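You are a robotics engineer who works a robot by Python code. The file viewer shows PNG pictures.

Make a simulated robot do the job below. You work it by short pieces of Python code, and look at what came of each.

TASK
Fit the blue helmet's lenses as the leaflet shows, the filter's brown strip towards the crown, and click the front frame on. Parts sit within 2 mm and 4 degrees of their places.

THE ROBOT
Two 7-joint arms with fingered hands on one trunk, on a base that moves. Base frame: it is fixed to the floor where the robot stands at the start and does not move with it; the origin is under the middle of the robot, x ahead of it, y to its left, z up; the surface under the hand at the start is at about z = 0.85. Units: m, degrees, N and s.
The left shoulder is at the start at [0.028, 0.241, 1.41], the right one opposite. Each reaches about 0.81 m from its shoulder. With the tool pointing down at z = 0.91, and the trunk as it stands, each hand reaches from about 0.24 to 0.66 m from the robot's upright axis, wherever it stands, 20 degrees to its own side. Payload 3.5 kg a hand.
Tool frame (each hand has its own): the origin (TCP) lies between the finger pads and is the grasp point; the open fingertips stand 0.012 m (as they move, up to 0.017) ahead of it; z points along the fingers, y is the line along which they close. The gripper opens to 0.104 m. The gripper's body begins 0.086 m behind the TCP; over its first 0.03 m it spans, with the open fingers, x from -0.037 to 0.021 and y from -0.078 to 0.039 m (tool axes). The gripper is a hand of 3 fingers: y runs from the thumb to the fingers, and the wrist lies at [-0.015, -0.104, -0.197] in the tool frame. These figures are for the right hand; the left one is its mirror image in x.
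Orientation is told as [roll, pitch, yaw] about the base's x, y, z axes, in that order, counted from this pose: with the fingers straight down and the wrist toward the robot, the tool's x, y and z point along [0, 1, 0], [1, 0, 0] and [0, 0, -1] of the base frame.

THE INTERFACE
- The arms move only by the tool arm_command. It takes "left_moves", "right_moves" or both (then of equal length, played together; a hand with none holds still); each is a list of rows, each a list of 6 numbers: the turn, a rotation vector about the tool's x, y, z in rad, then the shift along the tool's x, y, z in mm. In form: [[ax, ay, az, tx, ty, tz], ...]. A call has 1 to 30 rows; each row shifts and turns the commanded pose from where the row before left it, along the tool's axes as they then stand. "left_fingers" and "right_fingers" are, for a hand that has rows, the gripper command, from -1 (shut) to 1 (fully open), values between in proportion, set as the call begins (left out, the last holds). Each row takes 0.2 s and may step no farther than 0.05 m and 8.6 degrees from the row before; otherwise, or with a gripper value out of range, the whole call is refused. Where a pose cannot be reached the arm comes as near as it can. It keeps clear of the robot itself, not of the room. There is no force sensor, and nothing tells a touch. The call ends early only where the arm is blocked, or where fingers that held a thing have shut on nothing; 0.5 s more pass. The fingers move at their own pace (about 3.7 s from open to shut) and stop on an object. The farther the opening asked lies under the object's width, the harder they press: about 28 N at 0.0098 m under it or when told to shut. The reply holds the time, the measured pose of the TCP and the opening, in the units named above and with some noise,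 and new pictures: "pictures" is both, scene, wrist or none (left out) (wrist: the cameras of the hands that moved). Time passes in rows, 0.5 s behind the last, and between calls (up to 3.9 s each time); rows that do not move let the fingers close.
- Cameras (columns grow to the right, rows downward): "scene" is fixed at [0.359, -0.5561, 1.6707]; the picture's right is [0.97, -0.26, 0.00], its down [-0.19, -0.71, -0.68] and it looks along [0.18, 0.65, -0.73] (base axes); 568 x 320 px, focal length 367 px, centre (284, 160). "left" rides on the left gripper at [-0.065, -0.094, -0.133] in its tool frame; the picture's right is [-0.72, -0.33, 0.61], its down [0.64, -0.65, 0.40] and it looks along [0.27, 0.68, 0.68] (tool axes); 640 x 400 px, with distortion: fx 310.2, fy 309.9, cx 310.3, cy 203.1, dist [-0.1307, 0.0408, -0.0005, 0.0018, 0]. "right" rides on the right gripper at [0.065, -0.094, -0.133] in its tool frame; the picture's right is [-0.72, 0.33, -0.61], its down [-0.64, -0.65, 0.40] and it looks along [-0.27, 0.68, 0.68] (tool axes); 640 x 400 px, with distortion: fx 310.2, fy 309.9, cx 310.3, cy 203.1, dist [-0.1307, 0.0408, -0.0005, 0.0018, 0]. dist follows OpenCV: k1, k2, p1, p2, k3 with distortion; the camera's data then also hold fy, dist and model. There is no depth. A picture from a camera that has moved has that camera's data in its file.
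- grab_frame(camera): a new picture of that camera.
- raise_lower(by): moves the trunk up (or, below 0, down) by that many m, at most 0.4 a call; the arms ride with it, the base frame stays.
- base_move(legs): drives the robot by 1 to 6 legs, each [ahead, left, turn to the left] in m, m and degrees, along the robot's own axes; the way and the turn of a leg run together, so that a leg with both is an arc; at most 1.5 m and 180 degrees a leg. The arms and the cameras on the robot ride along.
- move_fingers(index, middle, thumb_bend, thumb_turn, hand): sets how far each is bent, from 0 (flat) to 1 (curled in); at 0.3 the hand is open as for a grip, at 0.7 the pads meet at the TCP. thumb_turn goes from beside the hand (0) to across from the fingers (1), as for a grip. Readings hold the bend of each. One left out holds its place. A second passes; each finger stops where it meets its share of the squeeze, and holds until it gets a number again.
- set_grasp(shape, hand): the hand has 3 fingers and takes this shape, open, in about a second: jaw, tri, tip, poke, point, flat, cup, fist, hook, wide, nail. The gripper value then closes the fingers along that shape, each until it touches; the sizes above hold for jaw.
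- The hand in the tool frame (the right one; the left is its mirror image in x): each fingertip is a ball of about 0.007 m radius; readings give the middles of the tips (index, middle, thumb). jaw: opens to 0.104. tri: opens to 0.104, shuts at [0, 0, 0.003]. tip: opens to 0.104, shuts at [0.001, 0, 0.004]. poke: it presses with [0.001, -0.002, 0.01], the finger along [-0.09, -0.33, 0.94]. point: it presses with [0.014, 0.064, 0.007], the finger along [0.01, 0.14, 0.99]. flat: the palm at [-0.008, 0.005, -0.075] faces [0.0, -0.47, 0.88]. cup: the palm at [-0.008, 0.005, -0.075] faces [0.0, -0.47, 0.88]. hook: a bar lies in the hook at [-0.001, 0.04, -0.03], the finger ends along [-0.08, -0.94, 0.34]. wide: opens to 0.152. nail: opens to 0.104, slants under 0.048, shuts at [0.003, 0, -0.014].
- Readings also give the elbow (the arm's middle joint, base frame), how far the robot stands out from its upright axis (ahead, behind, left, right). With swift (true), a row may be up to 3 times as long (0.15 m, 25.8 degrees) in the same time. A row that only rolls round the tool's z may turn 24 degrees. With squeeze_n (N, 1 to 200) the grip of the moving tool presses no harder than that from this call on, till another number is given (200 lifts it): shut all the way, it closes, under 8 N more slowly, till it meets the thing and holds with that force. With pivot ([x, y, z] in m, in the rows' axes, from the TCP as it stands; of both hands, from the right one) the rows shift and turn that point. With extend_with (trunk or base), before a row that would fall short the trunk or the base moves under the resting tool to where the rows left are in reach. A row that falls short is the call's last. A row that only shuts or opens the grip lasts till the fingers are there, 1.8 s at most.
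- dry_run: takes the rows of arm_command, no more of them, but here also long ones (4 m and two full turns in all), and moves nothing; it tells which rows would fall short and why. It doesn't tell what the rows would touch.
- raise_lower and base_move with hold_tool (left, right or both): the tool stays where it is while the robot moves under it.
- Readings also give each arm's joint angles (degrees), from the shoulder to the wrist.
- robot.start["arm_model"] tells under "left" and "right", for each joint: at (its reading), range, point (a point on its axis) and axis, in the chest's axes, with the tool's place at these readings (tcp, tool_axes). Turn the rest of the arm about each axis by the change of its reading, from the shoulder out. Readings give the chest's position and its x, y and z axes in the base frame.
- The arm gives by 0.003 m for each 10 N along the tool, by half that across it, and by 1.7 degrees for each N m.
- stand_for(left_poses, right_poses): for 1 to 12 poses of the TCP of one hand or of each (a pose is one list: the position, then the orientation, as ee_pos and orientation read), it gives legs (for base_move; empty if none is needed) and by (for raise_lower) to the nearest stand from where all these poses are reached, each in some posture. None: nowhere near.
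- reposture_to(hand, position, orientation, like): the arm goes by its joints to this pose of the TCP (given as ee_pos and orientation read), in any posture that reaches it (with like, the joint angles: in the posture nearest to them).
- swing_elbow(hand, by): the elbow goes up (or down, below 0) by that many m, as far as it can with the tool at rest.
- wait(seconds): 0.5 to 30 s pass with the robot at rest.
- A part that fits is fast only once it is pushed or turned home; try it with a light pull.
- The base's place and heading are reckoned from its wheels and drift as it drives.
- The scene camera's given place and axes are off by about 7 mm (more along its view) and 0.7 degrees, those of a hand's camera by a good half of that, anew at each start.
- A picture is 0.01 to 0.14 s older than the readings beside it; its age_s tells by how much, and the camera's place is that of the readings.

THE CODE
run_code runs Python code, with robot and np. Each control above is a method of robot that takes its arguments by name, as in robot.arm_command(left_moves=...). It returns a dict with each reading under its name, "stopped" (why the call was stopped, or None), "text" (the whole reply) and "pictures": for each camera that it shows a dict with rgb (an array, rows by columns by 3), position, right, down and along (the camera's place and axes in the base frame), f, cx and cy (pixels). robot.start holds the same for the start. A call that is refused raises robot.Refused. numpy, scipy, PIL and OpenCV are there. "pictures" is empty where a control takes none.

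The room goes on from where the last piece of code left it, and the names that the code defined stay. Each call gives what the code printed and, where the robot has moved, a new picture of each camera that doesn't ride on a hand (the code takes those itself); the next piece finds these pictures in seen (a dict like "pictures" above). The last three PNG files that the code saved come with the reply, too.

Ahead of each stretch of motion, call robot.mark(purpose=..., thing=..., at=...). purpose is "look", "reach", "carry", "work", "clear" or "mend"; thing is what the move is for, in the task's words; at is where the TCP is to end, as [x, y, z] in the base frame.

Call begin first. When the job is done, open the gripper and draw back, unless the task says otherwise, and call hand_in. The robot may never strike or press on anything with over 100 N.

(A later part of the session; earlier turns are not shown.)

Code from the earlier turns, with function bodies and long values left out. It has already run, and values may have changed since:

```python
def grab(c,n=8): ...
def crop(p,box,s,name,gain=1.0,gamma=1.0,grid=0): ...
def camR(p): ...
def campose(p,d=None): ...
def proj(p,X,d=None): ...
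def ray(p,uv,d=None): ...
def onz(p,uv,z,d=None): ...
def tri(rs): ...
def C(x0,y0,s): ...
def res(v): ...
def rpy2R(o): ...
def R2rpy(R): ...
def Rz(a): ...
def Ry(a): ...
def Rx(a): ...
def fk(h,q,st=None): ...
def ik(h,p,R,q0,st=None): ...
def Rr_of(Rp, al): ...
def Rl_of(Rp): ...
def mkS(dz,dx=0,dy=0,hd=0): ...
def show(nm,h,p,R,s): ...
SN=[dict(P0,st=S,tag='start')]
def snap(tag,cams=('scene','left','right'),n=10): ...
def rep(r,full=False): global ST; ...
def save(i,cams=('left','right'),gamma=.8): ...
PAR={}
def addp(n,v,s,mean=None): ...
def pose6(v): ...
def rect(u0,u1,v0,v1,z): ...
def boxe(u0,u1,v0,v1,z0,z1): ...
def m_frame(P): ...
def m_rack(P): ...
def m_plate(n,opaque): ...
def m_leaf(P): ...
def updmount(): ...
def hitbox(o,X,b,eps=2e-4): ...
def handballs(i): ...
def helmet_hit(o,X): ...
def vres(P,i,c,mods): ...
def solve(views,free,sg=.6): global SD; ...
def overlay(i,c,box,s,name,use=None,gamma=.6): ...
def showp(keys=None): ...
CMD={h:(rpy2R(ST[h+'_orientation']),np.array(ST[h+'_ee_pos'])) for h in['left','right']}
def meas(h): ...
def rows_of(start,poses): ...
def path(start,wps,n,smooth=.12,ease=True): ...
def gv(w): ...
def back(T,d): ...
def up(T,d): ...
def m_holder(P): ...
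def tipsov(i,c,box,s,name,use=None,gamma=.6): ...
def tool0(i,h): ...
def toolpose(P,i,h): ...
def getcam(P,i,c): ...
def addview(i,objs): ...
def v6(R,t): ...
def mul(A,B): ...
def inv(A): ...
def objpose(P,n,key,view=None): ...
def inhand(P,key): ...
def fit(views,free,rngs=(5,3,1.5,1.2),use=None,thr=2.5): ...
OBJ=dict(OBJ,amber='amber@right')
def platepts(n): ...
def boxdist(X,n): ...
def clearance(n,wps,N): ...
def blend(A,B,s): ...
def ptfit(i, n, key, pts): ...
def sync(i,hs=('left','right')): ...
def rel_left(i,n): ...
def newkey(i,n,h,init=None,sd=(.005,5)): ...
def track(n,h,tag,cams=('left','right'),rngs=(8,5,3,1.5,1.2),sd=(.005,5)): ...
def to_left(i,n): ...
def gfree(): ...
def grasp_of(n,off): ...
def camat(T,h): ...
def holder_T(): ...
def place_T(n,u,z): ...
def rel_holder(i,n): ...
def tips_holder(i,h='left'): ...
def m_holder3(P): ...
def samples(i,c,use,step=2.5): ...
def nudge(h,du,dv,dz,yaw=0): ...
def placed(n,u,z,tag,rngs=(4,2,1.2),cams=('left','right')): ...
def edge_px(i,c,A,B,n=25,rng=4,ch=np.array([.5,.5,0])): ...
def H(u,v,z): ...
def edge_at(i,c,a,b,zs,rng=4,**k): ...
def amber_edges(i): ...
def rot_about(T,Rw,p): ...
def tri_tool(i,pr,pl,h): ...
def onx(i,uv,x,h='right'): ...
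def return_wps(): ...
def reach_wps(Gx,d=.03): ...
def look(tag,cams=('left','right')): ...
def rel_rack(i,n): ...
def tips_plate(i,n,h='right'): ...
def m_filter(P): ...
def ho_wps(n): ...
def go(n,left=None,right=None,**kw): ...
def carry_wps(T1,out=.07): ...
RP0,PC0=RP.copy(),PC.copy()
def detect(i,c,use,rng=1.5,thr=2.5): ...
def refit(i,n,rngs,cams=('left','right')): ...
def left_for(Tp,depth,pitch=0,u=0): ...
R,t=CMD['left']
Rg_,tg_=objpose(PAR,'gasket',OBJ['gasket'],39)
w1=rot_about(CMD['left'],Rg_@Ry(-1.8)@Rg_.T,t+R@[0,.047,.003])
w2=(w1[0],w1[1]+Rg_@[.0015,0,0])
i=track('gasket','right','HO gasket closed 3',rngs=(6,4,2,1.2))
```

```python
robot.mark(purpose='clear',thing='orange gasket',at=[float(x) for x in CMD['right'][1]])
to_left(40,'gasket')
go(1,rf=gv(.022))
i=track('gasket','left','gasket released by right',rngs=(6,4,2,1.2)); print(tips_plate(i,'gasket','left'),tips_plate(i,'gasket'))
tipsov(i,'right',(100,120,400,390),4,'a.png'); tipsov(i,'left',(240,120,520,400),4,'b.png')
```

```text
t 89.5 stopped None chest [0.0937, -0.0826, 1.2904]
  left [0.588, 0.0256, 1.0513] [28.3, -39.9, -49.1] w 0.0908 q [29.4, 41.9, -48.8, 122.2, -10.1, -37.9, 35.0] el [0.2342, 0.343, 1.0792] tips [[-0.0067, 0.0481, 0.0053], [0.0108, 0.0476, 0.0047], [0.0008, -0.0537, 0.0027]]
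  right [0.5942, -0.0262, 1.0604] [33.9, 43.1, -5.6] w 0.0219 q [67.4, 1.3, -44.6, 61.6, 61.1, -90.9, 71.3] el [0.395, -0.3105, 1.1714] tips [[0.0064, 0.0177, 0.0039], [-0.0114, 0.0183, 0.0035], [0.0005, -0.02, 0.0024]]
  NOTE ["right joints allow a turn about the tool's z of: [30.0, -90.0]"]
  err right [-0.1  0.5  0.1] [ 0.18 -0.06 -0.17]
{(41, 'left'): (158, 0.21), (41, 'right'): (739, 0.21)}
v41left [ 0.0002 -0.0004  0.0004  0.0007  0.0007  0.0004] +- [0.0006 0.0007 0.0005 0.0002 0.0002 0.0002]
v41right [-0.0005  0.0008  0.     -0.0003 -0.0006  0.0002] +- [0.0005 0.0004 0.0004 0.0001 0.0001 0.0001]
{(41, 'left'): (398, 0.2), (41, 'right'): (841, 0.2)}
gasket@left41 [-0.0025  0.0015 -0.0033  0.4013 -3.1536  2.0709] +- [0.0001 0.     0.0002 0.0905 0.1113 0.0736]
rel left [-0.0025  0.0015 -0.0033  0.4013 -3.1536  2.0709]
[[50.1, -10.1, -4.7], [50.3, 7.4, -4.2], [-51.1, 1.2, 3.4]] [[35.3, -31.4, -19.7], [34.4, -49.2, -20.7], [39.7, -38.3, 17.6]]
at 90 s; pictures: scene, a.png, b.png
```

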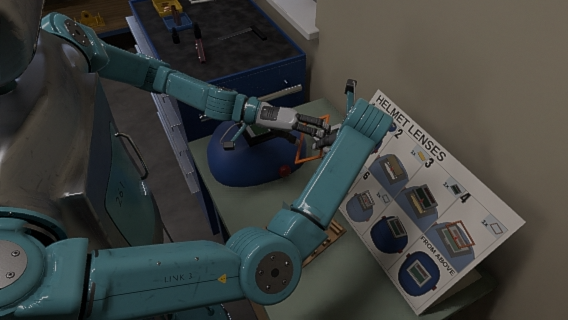

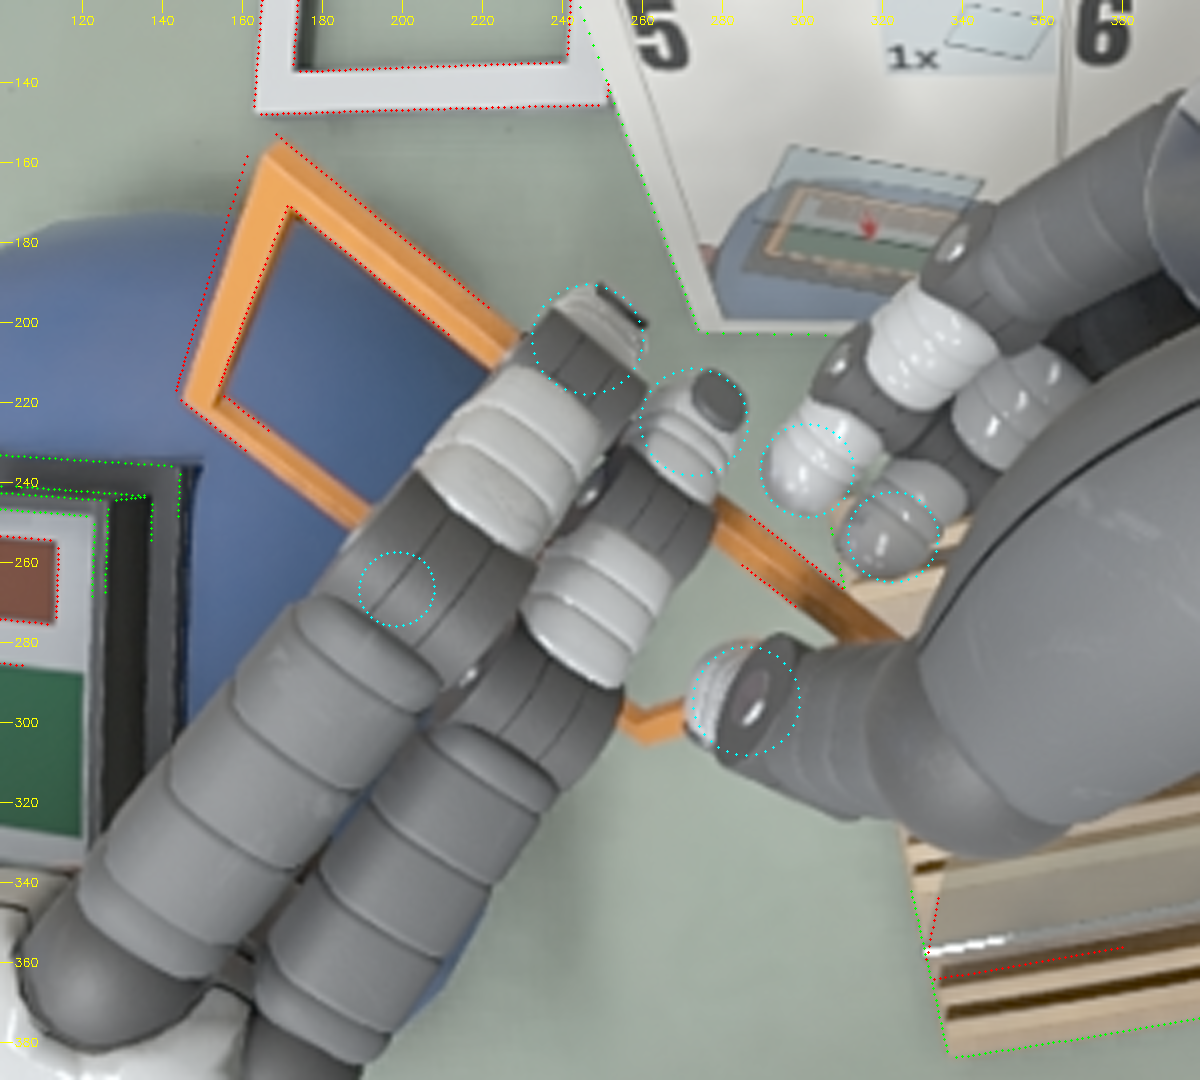

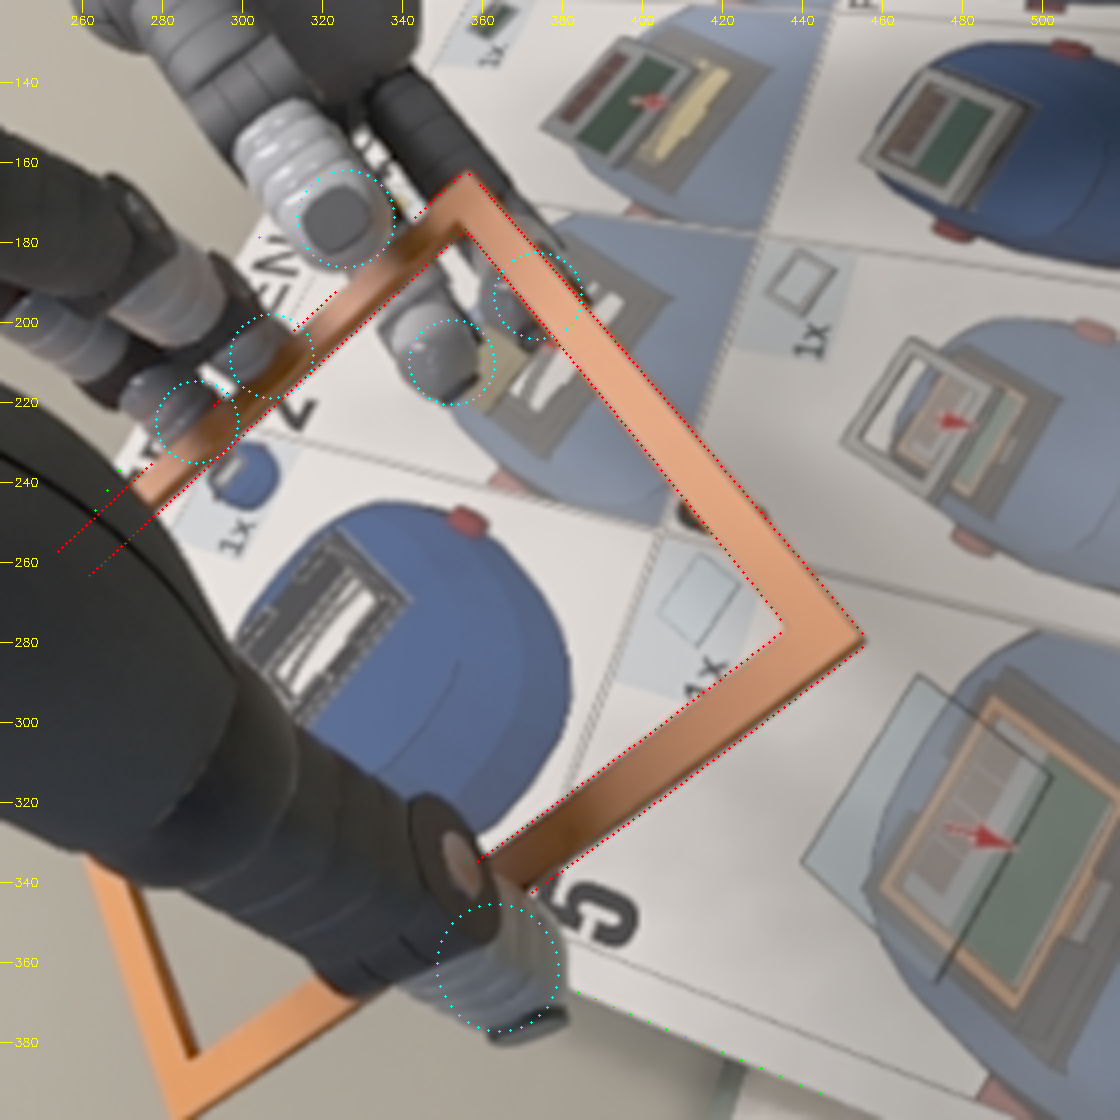

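```python
sync(41)
T1=place_T('gasket',0,.013); wps=carry_wps(T1); wps[0]=(CMD['left'][0],CMD['left'][1]+RP0[:,1]*.045); print(go(17,left=wps,dry=True))
robot.mark(purpose='carry',thing='orange gasket',at=[float(x) for x in place_T('gasket',0,-.0035)[1]])
go(17,left=wps)
i=track('gasket','left','gasket above',rngs=(5,3,2,1.2)); print(rel_holder(i,'gasket'),tips_holder(i))
tipsov(i,'right',(0,200,180,380),6,'a.png'); tipsov(i,'left',(230,120,520,400),4,'b.png')
```

```text
every row is in reach
left fingertips at the last pose, as now bent (base frame): [[0.544, 0.195, 0.995], [0.542, 0.212, 0.995], [0.444, 0.184, 1.002]]
t 93.2 stopped None chest [0.0938, -0.0826, 1.2898]
  left [0.4972, 0.1925, 1.0033] [-0.4, 3.1, 9.3] w 0.0913 q [30.9, 54.8, -33.6, 129.5, 34.6, -90.4, 58.1] el [0.2215, 0.3949, 1.1318] tips [[-0.0067, 0.0481, 0.0053], [0.0108, 0.0476, 0.0047], [0.0008, -0.0537, 0.0027]]
  right [0.5942, -0.0263, 1.0604] [33.9, 43.1, -5.6] w 0.0219 q [67.4, 1.3, -44.5, 61.6, 61.1, -90.9, 71.4] el [0.3927, -0.3091, 1.1714] tips [[0.0064, 0.0177, 0.0039], [-0.0114, 0.0183, 0.0035], [0.0005, -0.02, 0.0024]]
  NOTE ["left joints allow a turn about the tool's z of: [230.0, -100.0]"]
  err left [-0.8  0.1 -1.6] [ 0.12 -0.02 -0.14]
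{(42, 'left'): (1176, 0.19), (42, 'right'): (797, 0.2)}
v42left [ 0.001  -0.0007  0.0002 -0.0013  0.     -0.0007] +- [0.0003 0.0004 0.0002 0.     0.     0.0001]
v42right [-0.0002  0.0007  0.0005 -0.0002 -0.0008  0.0002] +- [0.0004 0.0004 0.0004 0.0001 0.0001 0.0001]
{(42, 'left'): (1423, 0.18), (42, 'right'): (1008, 0.19)}
gasket@left42 [-0.0022  0.0019 -0.0036  1.1398 -2.9908  1.8418] +- [0.0001 0.     0.0001 0.0762 0.095  0.059 ]
rel left [-0.0022  0.0019 -0.0036  1.1398 -2.9908  1.8418]
[-1.38  0.74 11.12  0.75  0.14 -0.45] [[48.4, -9.9, 6.9], [48.6, 7.6, 7.4], [-52.7, 1.7, 14.7]]
at 93 s; pictures: scene, a.png, b.png
```

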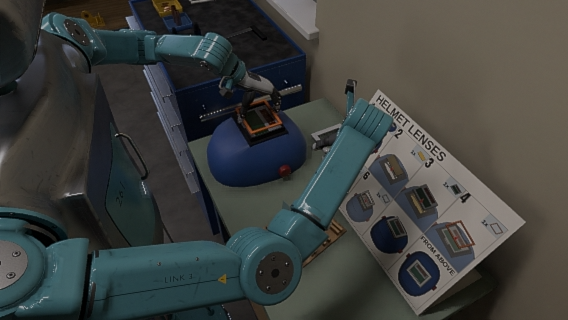

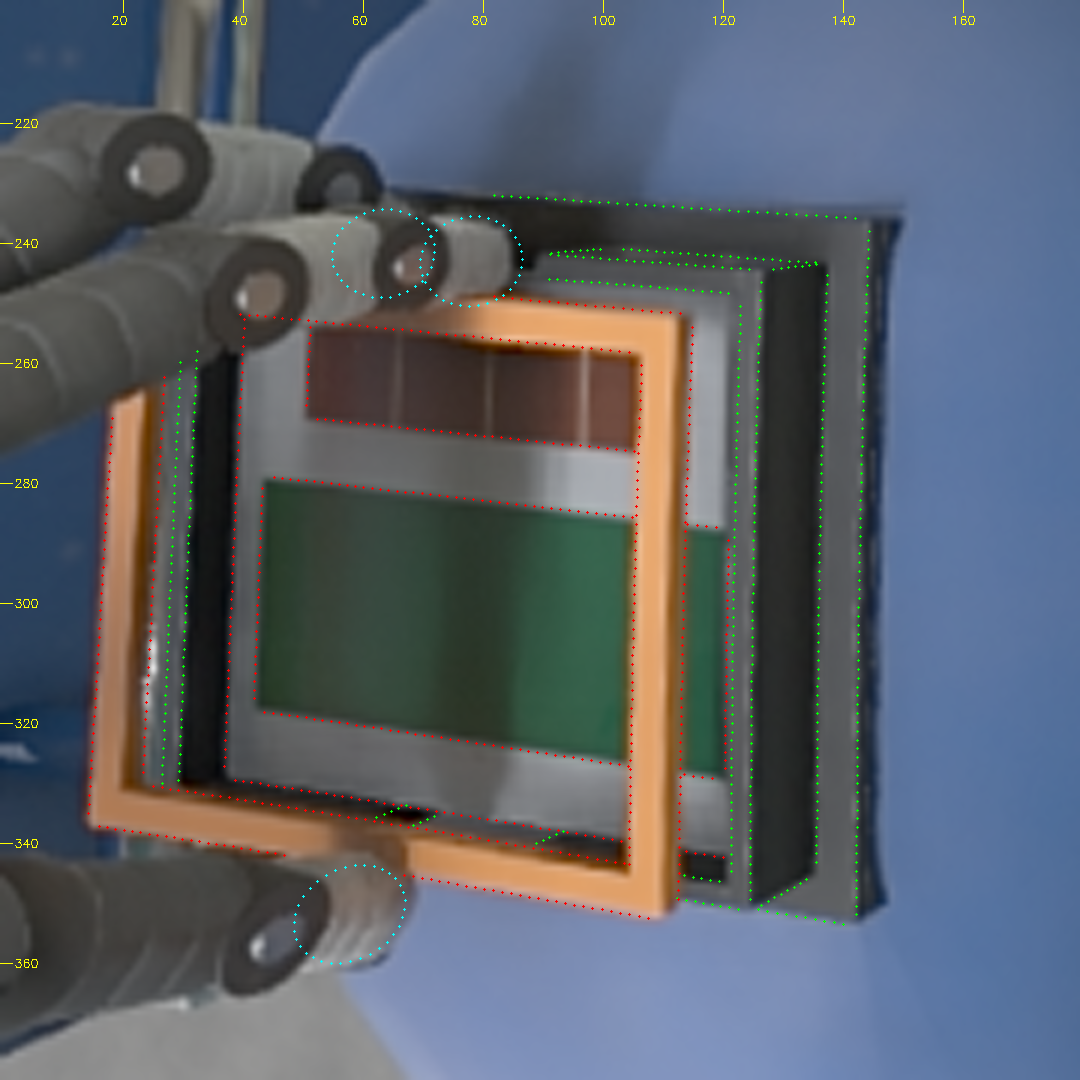

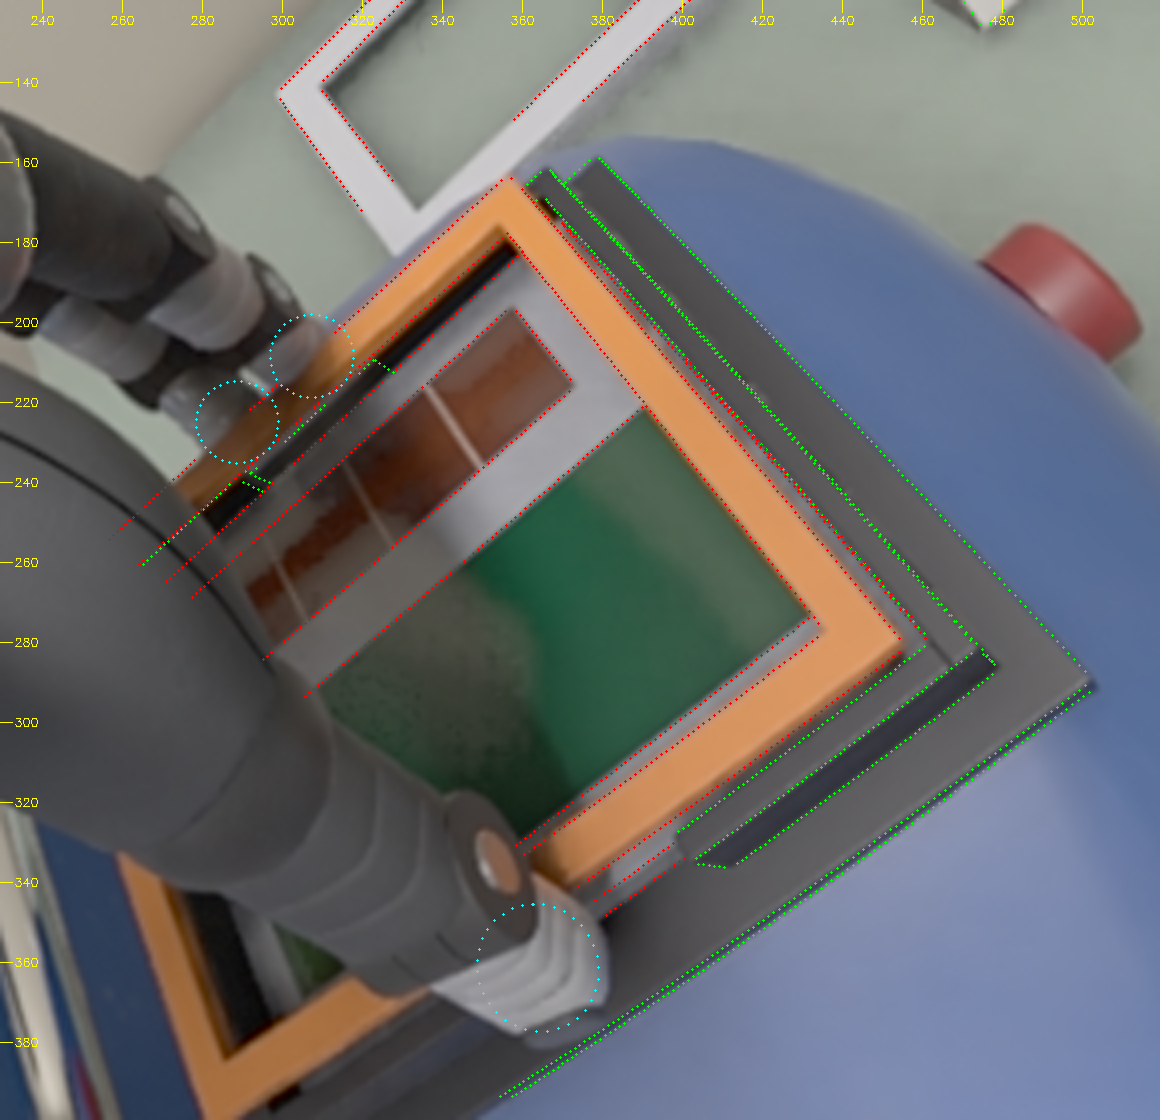

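```python
PAR['gasket_d']=np.array([.045,.055,.0015,.006])
refit(42,'gasket',(2,1.2)); print(rel_holder(42,'gasket'))
sync(42,['left'])
go(3,left=[place_T('gasket',0,.0035)])
i=track('gasket','left','gasket mouth',rngs=(3,2,1.2)); print(rel_holder(i,'gasket'),tips_holder(i))
```

```text
{(42, 'left'): (1422, 0.19), (42, 'right'): (1008, 0.19)}
gasket@left42 [-0.0023  0.002  -0.0035  1.1392 -3.1031  1.8143] +- [0.0001 0.     0.0001 0.0785 0.0972 0.0608]
[-1.44  0.75 11.2   0.75  0.03 -0.47]
t 94.1 stopped None chest [0.0937, -0.0827, 1.2901]
  left [0.4963, 0.1934, 0.995] [-0.9, 3.4, 9.8] w 0.0913 q [30.5, 55.5, -34.9, 128.8, 34.2, -88.4, 59.3] el [0.217, 0.3949, 1.1327] tips [[-0.0067, 0.0481, 0.0053], [0.0108, 0.0476, 0.0047], [0.0008, -0.0537, 0.0027]]
  right [0.5942, -0.0264, 1.0604] [33.9, 43.1, -5.6] w 0.0219 q [67.4, 1.3, -44.6, 61.6, 61.1, -90.9, 71.3] el [0.3927, -0.3091, 1.1714] tips [[0.0064, 0.0177, 0.0039], [-0.0114, 0.0183, 0.0035], [0.0005, -0.02, 0.0024]]
  NOTE ["left joints allow a turn about the tool's z of: [230.0, -100.0]"]
  err left [-1.6  1.4 -0.7] [0.28 0.39 0.13]
{(43, 'left'): (1075, 0.15), (43, 'right'): (730, 0.22)}
v43left [ 0.0009 -0.0018  0.0002 -0.0007  0.0001  0.0001] +- [0.0003 0.0004 0.0002 0.     0.     0.0001]
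v43right [-0.0001  0.0007  0.0004 -0.0003 -0.0007  0.0003] +- [0.0005 0.0005 0.0004 0.0001 0.0001 0.0001]
{(43, 'left'): (1316, 0.16), (43, 'right'): (923, 0.23)}
gasket@left43 [-0.0021  0.002  -0.004   1.0259 -3.07    1.8436] +- [0.0001 0.     0.0001 0.0865 0.104  0.0649]
rel left [-0.0021  0.002  -0.004   1.0259 -3.07    1.8436]
[-1.27  1.56  2.61  0.21  0.29  0.03] [[48.5, -8.8, -1.3], [48.6, 8.7, -1.0], [-52.7, 2.0, 6.8]]
at 94 s; pictures: scene
```

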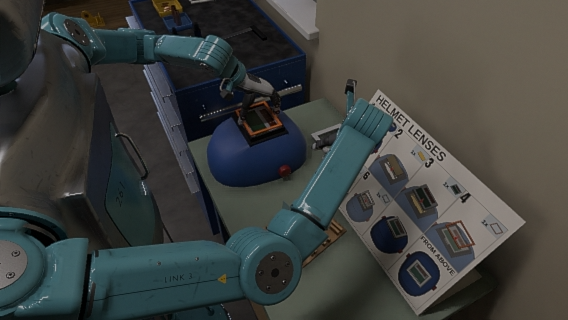

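```python
go(2,left=[nudge('left',1.3,-1.5,0)])
i=track('gasket','left','gasket mouth 2',rngs=(3,2,1.2)); print(rel_holder(i,'gasket'),tips_holder(i))
```

```text
t 94.9 stopped None chest [0.0936, -0.0825, 1.2901]
  left [0.4978, 0.1914, 0.9953] [-0.9, 3.4, 9.8] w 0.0912 q [31.0, 54.7, -35.3, 128.2, 33.9, -88.7, 59.1] el [0.2199, 0.3951, 1.1309] tips [[-0.0067, 0.0481, 0.0053], [0.0108, 0.0476, 0.0047], [0.0008, -0.0537, 0.0027]]
  right [0.5941, -0.0262, 1.0605] [33.8, 43.1, -5.6] w 0.0219 q [67.4, 1.3, -44.6, 61.6, 61.1, -90.9, 71.3] el [0.3931, -0.3089, 1.1726] tips [[0.0064, 0.0177, 0.0039], [-0.0114, 0.0183, 0.0035], [0.0005, -0.02, 0.0024]]
  NOTE ["left joints allow a turn about the tool's z of: [230.0, -100.0]"]
  err left [-1.7  0.6 -0.4] [0.28 0.39 0.13]
{(44, 'left'): (1053, 0.15), (44, 'right'): (746, 0.24)}
v44left [ 0.0015 -0.0011 -0.0008  0.0004  0.0001  0.0002] +- [0.0003 0.0003 0.0002 0.     0.     0.0001]
v44right [-0.      0.0008  0.0001 -0.0002 -0.0007  0.0003] +- [0.0005 0.0005 0.0005 0.0001 0.0001 0.0001]
{(44, 'left'): (1295, 0.15), (44, 'right'): (945, 0.23)}
gasket@left44 [-0.0024  0.002  -0.0039  0.8602 -3.1921  1.7499] +- [0.0001 0.     0.0001 0.0924 0.101  0.0583]
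rel left [-0.0024  0.002  -0.0039  0.8602 -3.1921  1.7499]
[ 0.63 -0.78  2.58  0.03  0.14 -0.07] [[50.6, -11.2, -1.5], [50.7, 6.3, -1.2], [-50.6, -0.4, 6.6]]
at 95 s; pictures: scene
```

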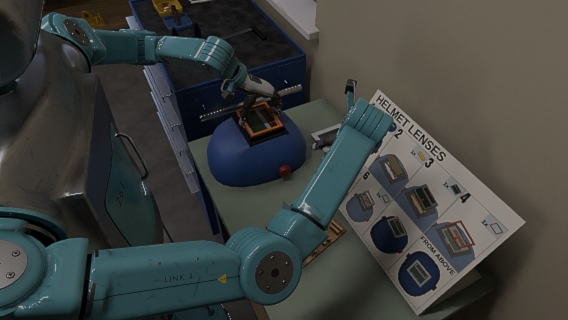

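```python
go(4,left=[nudge('left',-.35,.45,-.4),nudge('left',-.35,.45,-6)])
i=track('gasket','left','gasket down',rngs=(5,3,2,1.2)); print(rel_holder(i,'gasket'),tips_holder(i))
tipsov(i,'right',(0,200,180,380),6,'a.png'); tipsov(i,'left',(230,120,520,400),4,'b.png')
```

```text
t 95.9 stopped None chest [0.0937, -0.0824, 1.2901]
  left [0.4987, 0.1912, 0.9893] [-1.4, 3.4, 9.6] w 0.0913 q [30.2, 54.8, -35.3, 127.9, 33.6, -87.5, 59.2] el [0.2153, 0.395, 1.1303] tips [[-0.0043, 0.0484, 0.0052], [0.0108, 0.0476, 0.0047], [0.0008, -0.0537, 0.0027]]
  right [0.5942, -0.0261, 1.0605] [33.8, 43.1, -5.6] w 0.0219 q [67.4, 1.3, -44.6, 61.6, 61.1, -90.9, 71.3] el [0.3931, -0.3089, 1.1726] tips [[0.0064, 0.0177, 0.0039], [-0.0114, 0.0183, 0.0035], [0.0005, -0.02, 0.0024]]
  NOTE ["left joints allow a turn about the tool's z of: [230.0, -100.0]"]
  err left [-0.3  0.  -0.4] [-0.21  0.3  -0.04]
{(45, 'left'): (1077, 0.19), (45, 'right'): (768, 0.24)}
v45left [-0.0002  0.0003 -0.0011 -0.0004  0.0004  0.0004] +- [0.0003 0.0004 0.0003 0.     0.     0.0001]
v45right [-0.0001  0.0017 -0.0008 -0.0002 -0.0004  0.0004] +- [0.0004 0.0004 0.0004 0.0001 0.0001 0.0001]
{(45, 'left'): (1269, 0.19), (45, 'right'): (917, 0.19)}
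gasket@left45 [-0.002   0.0022 -0.004  -0.1855 -3.3791  1.7233] +- [0.0001 0.     0.0001 0.0928 0.1084 0.0747]
rel left [-0.002   0.0022 -0.004  -0.1855 -3.3791  1.7233]
[ 0.81 -0.77 -2.5  -1.58  0.14 -0.22] [[50.8, -9.1, -6.5], [50.6, 6.0, -6.3], [-50.7, -0.3, 1.8]]
at 96 s; pictures: scene, a.png, b.png
```

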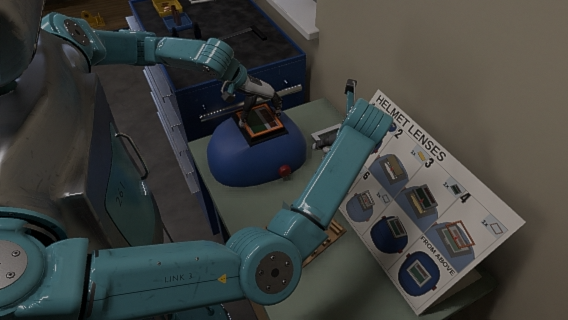

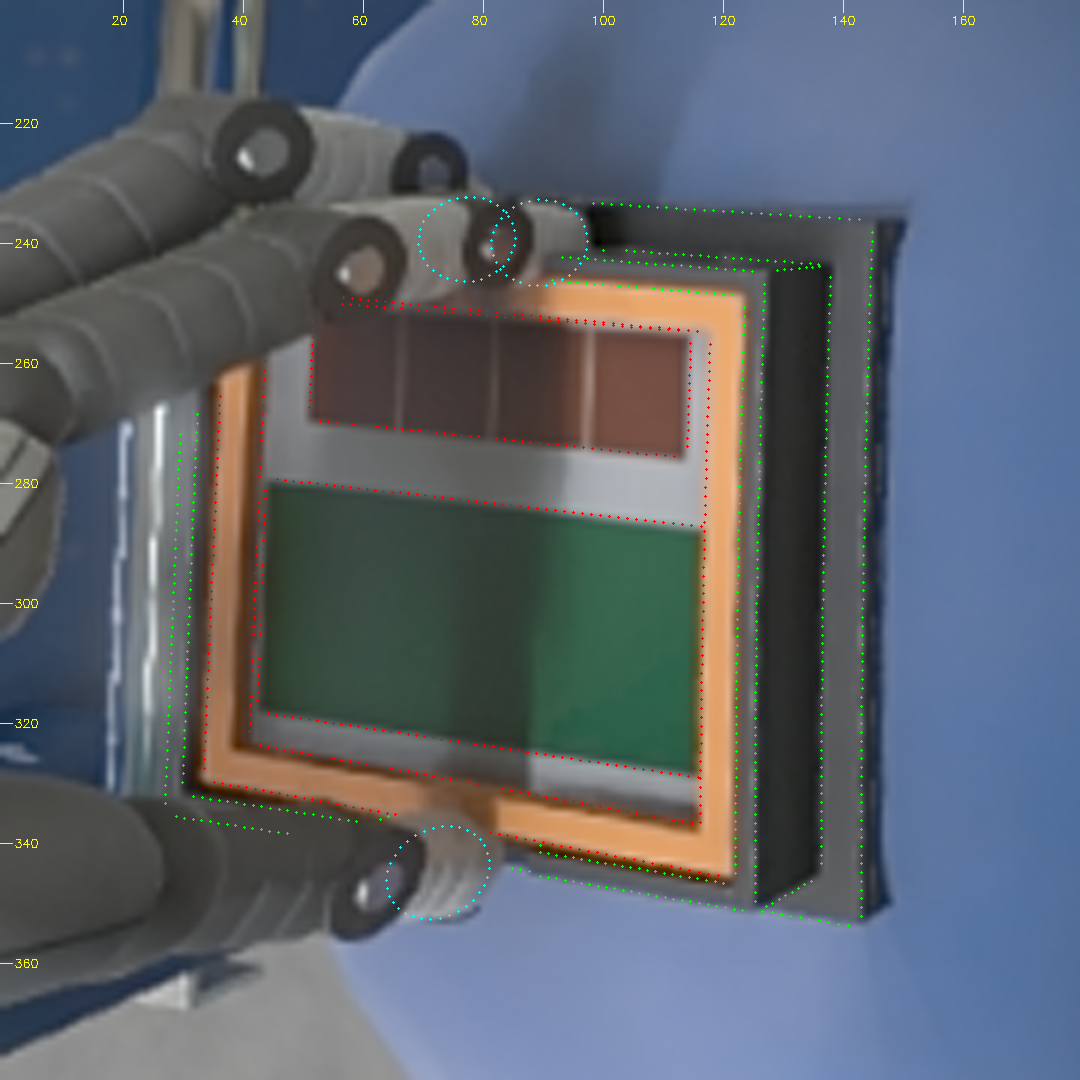

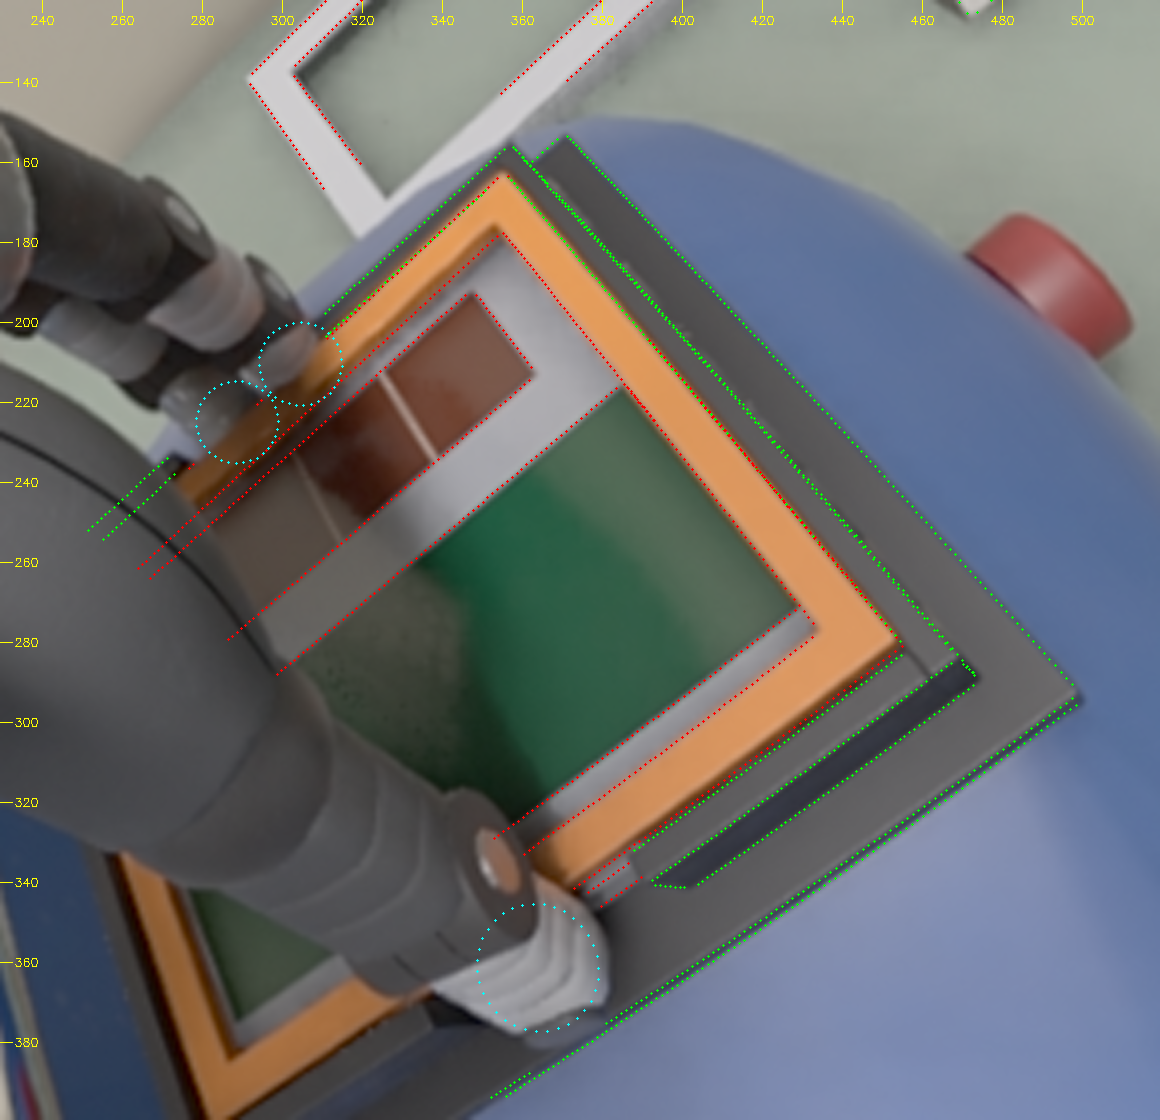

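```python
robot.mark(purpose='clear',thing='orange gasket',at=[float(x) for x in CMD['left'][1]])
go(1,lf=1)
_objpose=objpose
def objpose(P,n,key,view=None):
    if '#' in key: return mul(pose6(P[SN[view]['objs']['holder']]),pose6(P[key]))
    return _objpose(P,n,key,view)
addp('filter#',[0,-.0005,-.0109,0,0,.3],[.002]*3+[1]*3); OBJ['filter']='filter#'
def placed(n,z,tag,rngs=(4,2,1.2),cams=('left','right'),also=()):
    i=snap(tag,cams); addview(i,OBJ); hk=f'holder{i}'; addp(hk,PAR[OBJ['holder']],[.003,.003,.0005,.2,.2,2]); k=f'{n}#{i}'; addp(k,[0,0,z,0,0,0],[.003]*3+[3]*3)
    OBJ.update({n:k,'holder':hk}); SN[i]['objs']=dict(OBJ)
    V=[(i,c) for c in cams]; vs=[f'v{i}{c}' for c in cams if c!='scene']
    fit(V,vs+[hk],(4,2,1.2),[m for m in OBJ if m!=n])
    refit(i,n,rngs,cams); print('rel holder',rel_holder(i,n)); return i
i=placed('gasket',-.0048,'gasket placed'); print(tips_holder(i))
tipsov(i,'right',(0,200,180,380),6,'a.png'); tipsov(i,'left',(230,120,520,400),4,'b.png')
```

```text
t 97.9 stopped None chest [0.0937, -0.0826, 1.2901]
  left [0.4987, 0.1912, 0.9893] [-1.4, 3.4, 9.6] w 0.0985 q [30.2, 54.8, -35.3, 127.8, 33.6, -87.5, 59.2] el [0.216, 0.3935, 1.1312] tips [[-0.006, 0.0584, 0.0023], [0.0108, 0.0592, 0.004], [0.0003, -0.0596, 0.0021]]
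  right [0.5942, -0.0263, 1.0605] [33.9, 43.1, -5.6] w 0.0219 q [67.4, 1.3, -44.6, 61.6, 61.1, -90.9, 71.3] el [0.3931, -0.3089, 1.1726] tips [[0.0064, 0.0177, 0.0039], [-0.0114, 0.0183, 0.0035], [0.0005, -0.02, 0.0024]]
  NOTE ["left joints allow a turn about the tool's z of: [230.0, -100.0]"]
  err left [-0.3  0.  -0.4] [-0.21  0.3  -0.04]
{(46, 'left'): (1148, 0.2), (46, 'right'): (829, 0.2)}
v46left [ 0.0006  0.0001 -0.0001 -0.0004  0.0001  0.0003] +- [0.0006 0.0005 0.0004 0.0001 0.0001 0.0001]
v46right [-0.0008  0.0008 -0.0003 -0.0003 -0.0004  0.    ] +- [0.0005 0.0005 0.0004 0.0002 0.0001 0.0001]
holder46 [ 0.4952  0.193   0.9884 -0.0881 -0.0642 11.5058] +- [0.0001 0.0001 0.0001 0.0609 0.0708 0.0383]
{(46, 'left'): (1385, 0.19), (46, 'right'): (1005, 0.2)}
gasket#46 [ 0.0005 -0.0005 -0.0041  0.0062 -0.4055 -0.2412] +- [0.0001 0.     0.0001 0.0933 0.1021 0.0636]
rel holder [ 0.45 -0.47 -4.07  0.01 -0.41 -0.24]
[[60.9, -10.8, -4.1], [62.2, 5.9, -6.3], [-56.6, -0.6, 2.8]]
at 98 s; pictures: scene, a.png, b.png
```

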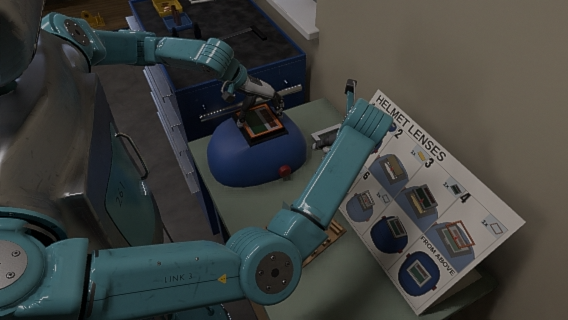

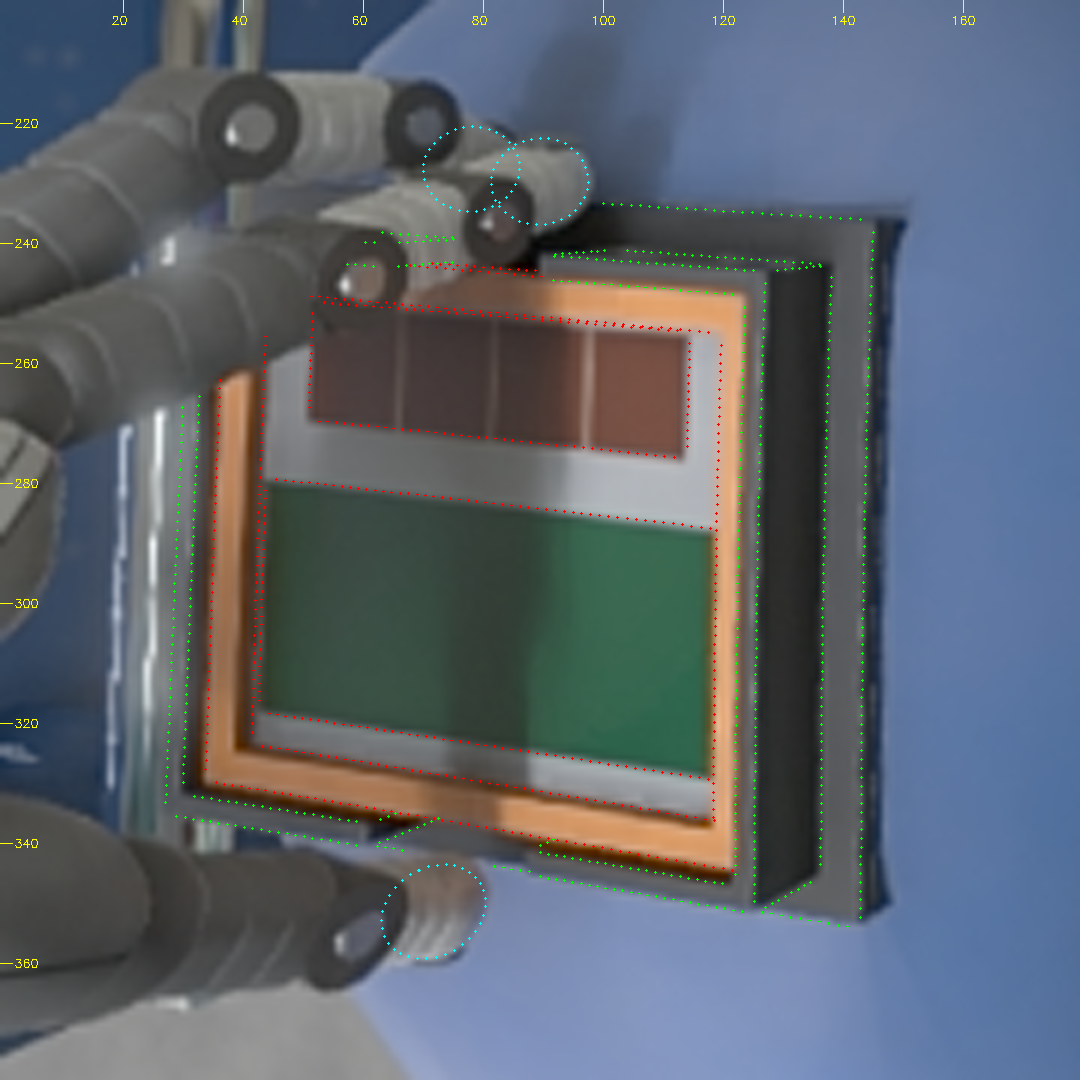

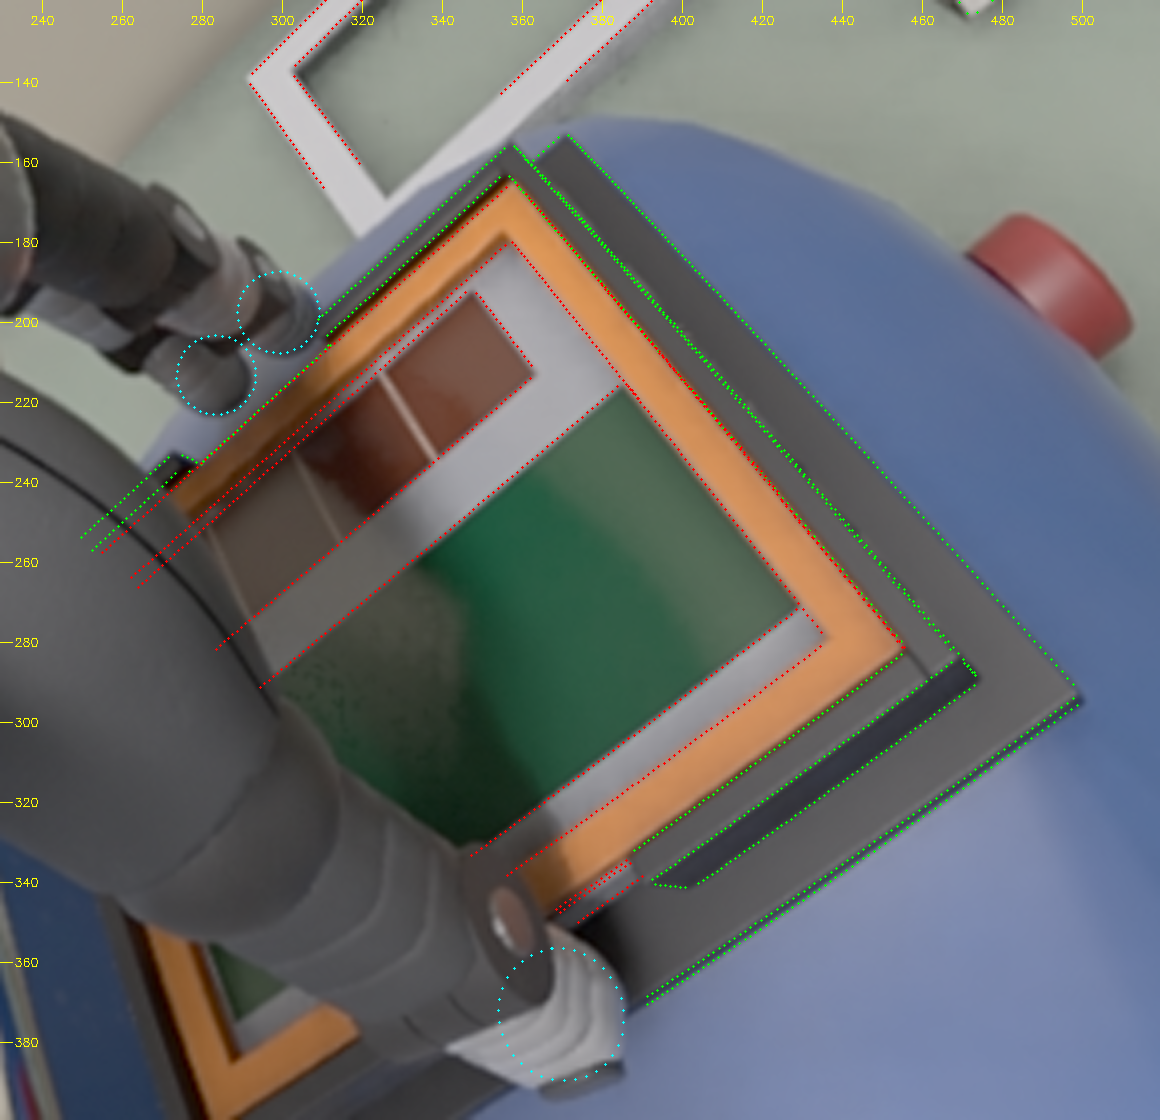

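```python
V=[(2,'right'),(3,'right'),(4,'right'),(18,'right'),(20,'right'),(22,'right'),(31,'left'),(2,'left')]
v=PAR['clear'].copy(); v[2]=.9028; addp('clear',v,[.01]*3+[.1,5,5]); addp('clear_d',[.045,.055,.0013],[.0002,.0003,.0005])
fit(V,['clear','clear_d'],(6,4,2,1.2),['clear'])
overlay(22,'right',(90,250,320,400),5,'a.png',['clear'])
RP,PC=RP0.copy(),PC0.copy(); HL=(Rl_of(RP),PC); WAIT=back(HL,.035)
Rc_,tc_=objpose(PAR,'clear','clear'); OFFC=np.array([.025,-.030,0]); GC=(Rr_of(Rc_,50),tc_+Rc_@OFFC)
sync(46)
a=dict(left=return_wps(),right=reach_wps(GC,.04))
print(go(15,dry=True,**a))
```

```text
{(2, 'right'): (95, 0.19), (3, 'right'): (91, 0.19), (4, 'right'): (98, 0.08), (18, 'right'): (110, 0.09), (20, 'right'): (117, 0.41), (22, 'right'): (113, 0.28), (31, 'left'): (40, 0.41), (2, 'left'): (33, 0.28)}
clear [ 0.5159 -0.1078  0.9028 -0.0163  4.4254 25.7874] +- [0.0001 0.0001 0.0002 0.0643 0.1267 0.0465]
clear_d [0.045  0.0548 0.0007] +- [0.0002 0.0001 0.0001]
every row is in reach
left fingertips at the last pose, as now bent (base frame): [[0.604, 0.003, 1.108], [0.607, 0.02, 1.108], [0.522, 0.018, 1.025]]
right fingertips at the last pose, as now bent (base frame): [[0.557, -0.142, 0.957], [0.562, -0.154, 0.946], [0.526, -0.162, 0.957]]
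at 98 s; pictures: scene, a.png
```

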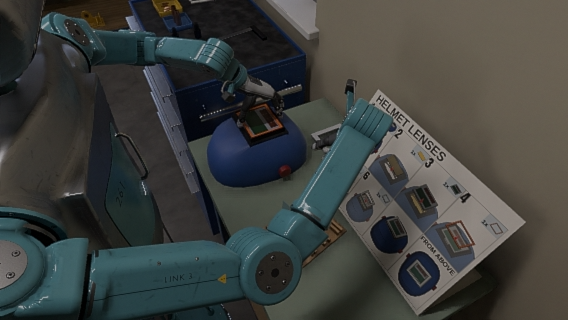

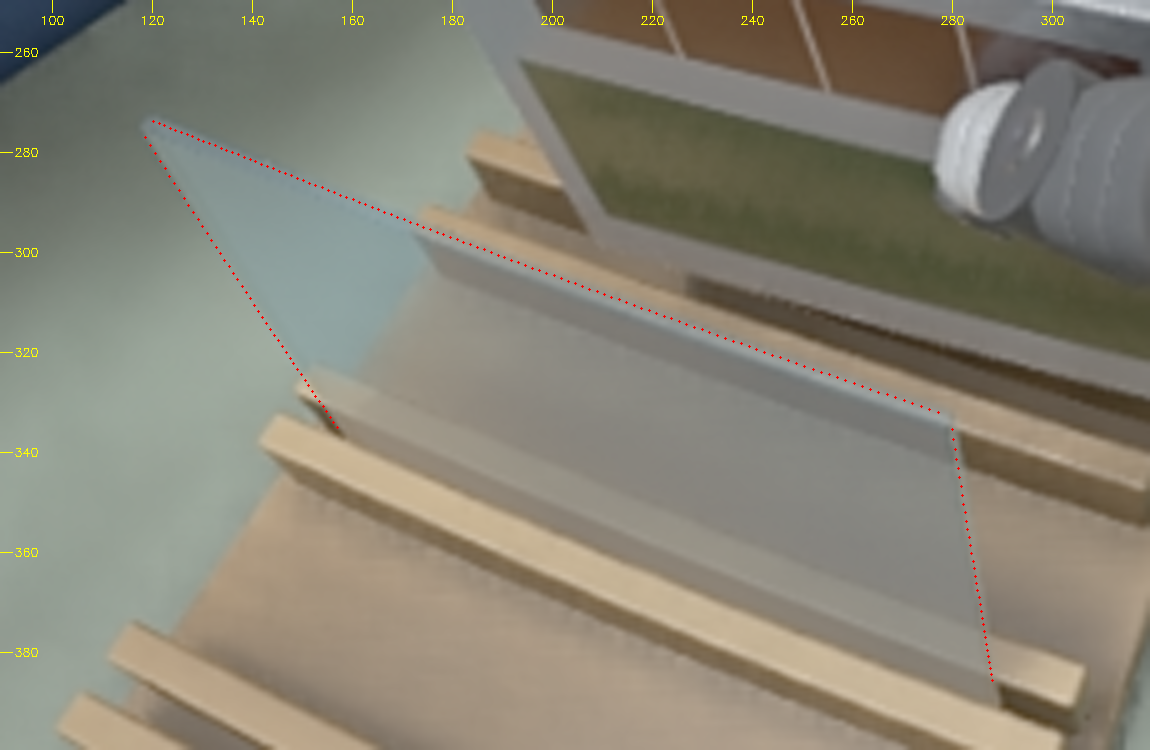

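```python
PAR['clear_d']=np.array([.045,.055,.001]); PAR['gasket_d']=np.array([.045,.055,.0019,.0058])
robot.mark(purpose='reach',thing='clear cover lens',at=[float(x) for x in GC[1]])
go(15,rf=gv(.016),**a)
i=look('pre clear')
tipsov(i,'right',(100,100,420,400),4,'a.png')
T=toolpose(PAR,i,'right'); print(GC[0].T@(T[1]-GC[1]),tips_plate(i,'clear'))
```

```text
t 101.4 stopped None chest [0.0936, -0.0827, 1.2903]
  left [0.5614, 0.0125, 1.0678] [0.1, -45.0, -5.7] w 0.0986 q [31.2, 32.4, -58.0, 128.8, -30.7, -71.2, 65.4] el [0.2512, 0.298, 1.0595] tips [[-0.006, 0.0584, 0.0023], [0.0108, 0.0592, 0.004], [0.0003, -0.0596, 0.0021]]
  right [0.5441, -0.1577, 0.9577] [40.2, 4.4, 25.7] w 0.0164 q [35.1, 29.0, -35.1, 92.3, 71.0, -62.9, 17.7] el [0.2739, -0.454, 1.0661] tips [[0.0059, 0.0144, 0.004], [-0.0108, 0.0146, 0.0042], [-0.0005, -0.0161, 0.0035]]
  NOTE ["left joints allow a turn about the tool's z of: [320.0, -80.0]", "right joints allow a turn about the tool's z of: [140.0, -80.0]"]
  err left [ 1.  -0.1 -1.9] [ 0.07 -0.01  0.37]
  err right [ 0.1 -1.7 -0.6] [ 0.21  0.07 -0.1 ]
{(47, 'left'): (135, 0.16), (47, 'right'): (574, 0.13)}
v47left [ 0.0006 -0.0003  0.0001  0.0006  0.0011  0.    ] +- [0.0006 0.0007 0.0006 0.0001 0.0002 0.0002]
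v47right [ 0.0006 -0.0008  0.0004 -0.0001  0.      0.0008] +- [0.0004 0.0004 0.0003 0.0001 0.0001 0.0001]
[-0.001  -0.0013 -0.04  ] [[55.8, -49.4, -13.1], [44.8, -62.0, -13.3], [52.0, -54.6, 17.4]]
at 101 s; pictures: scene, a.png
```

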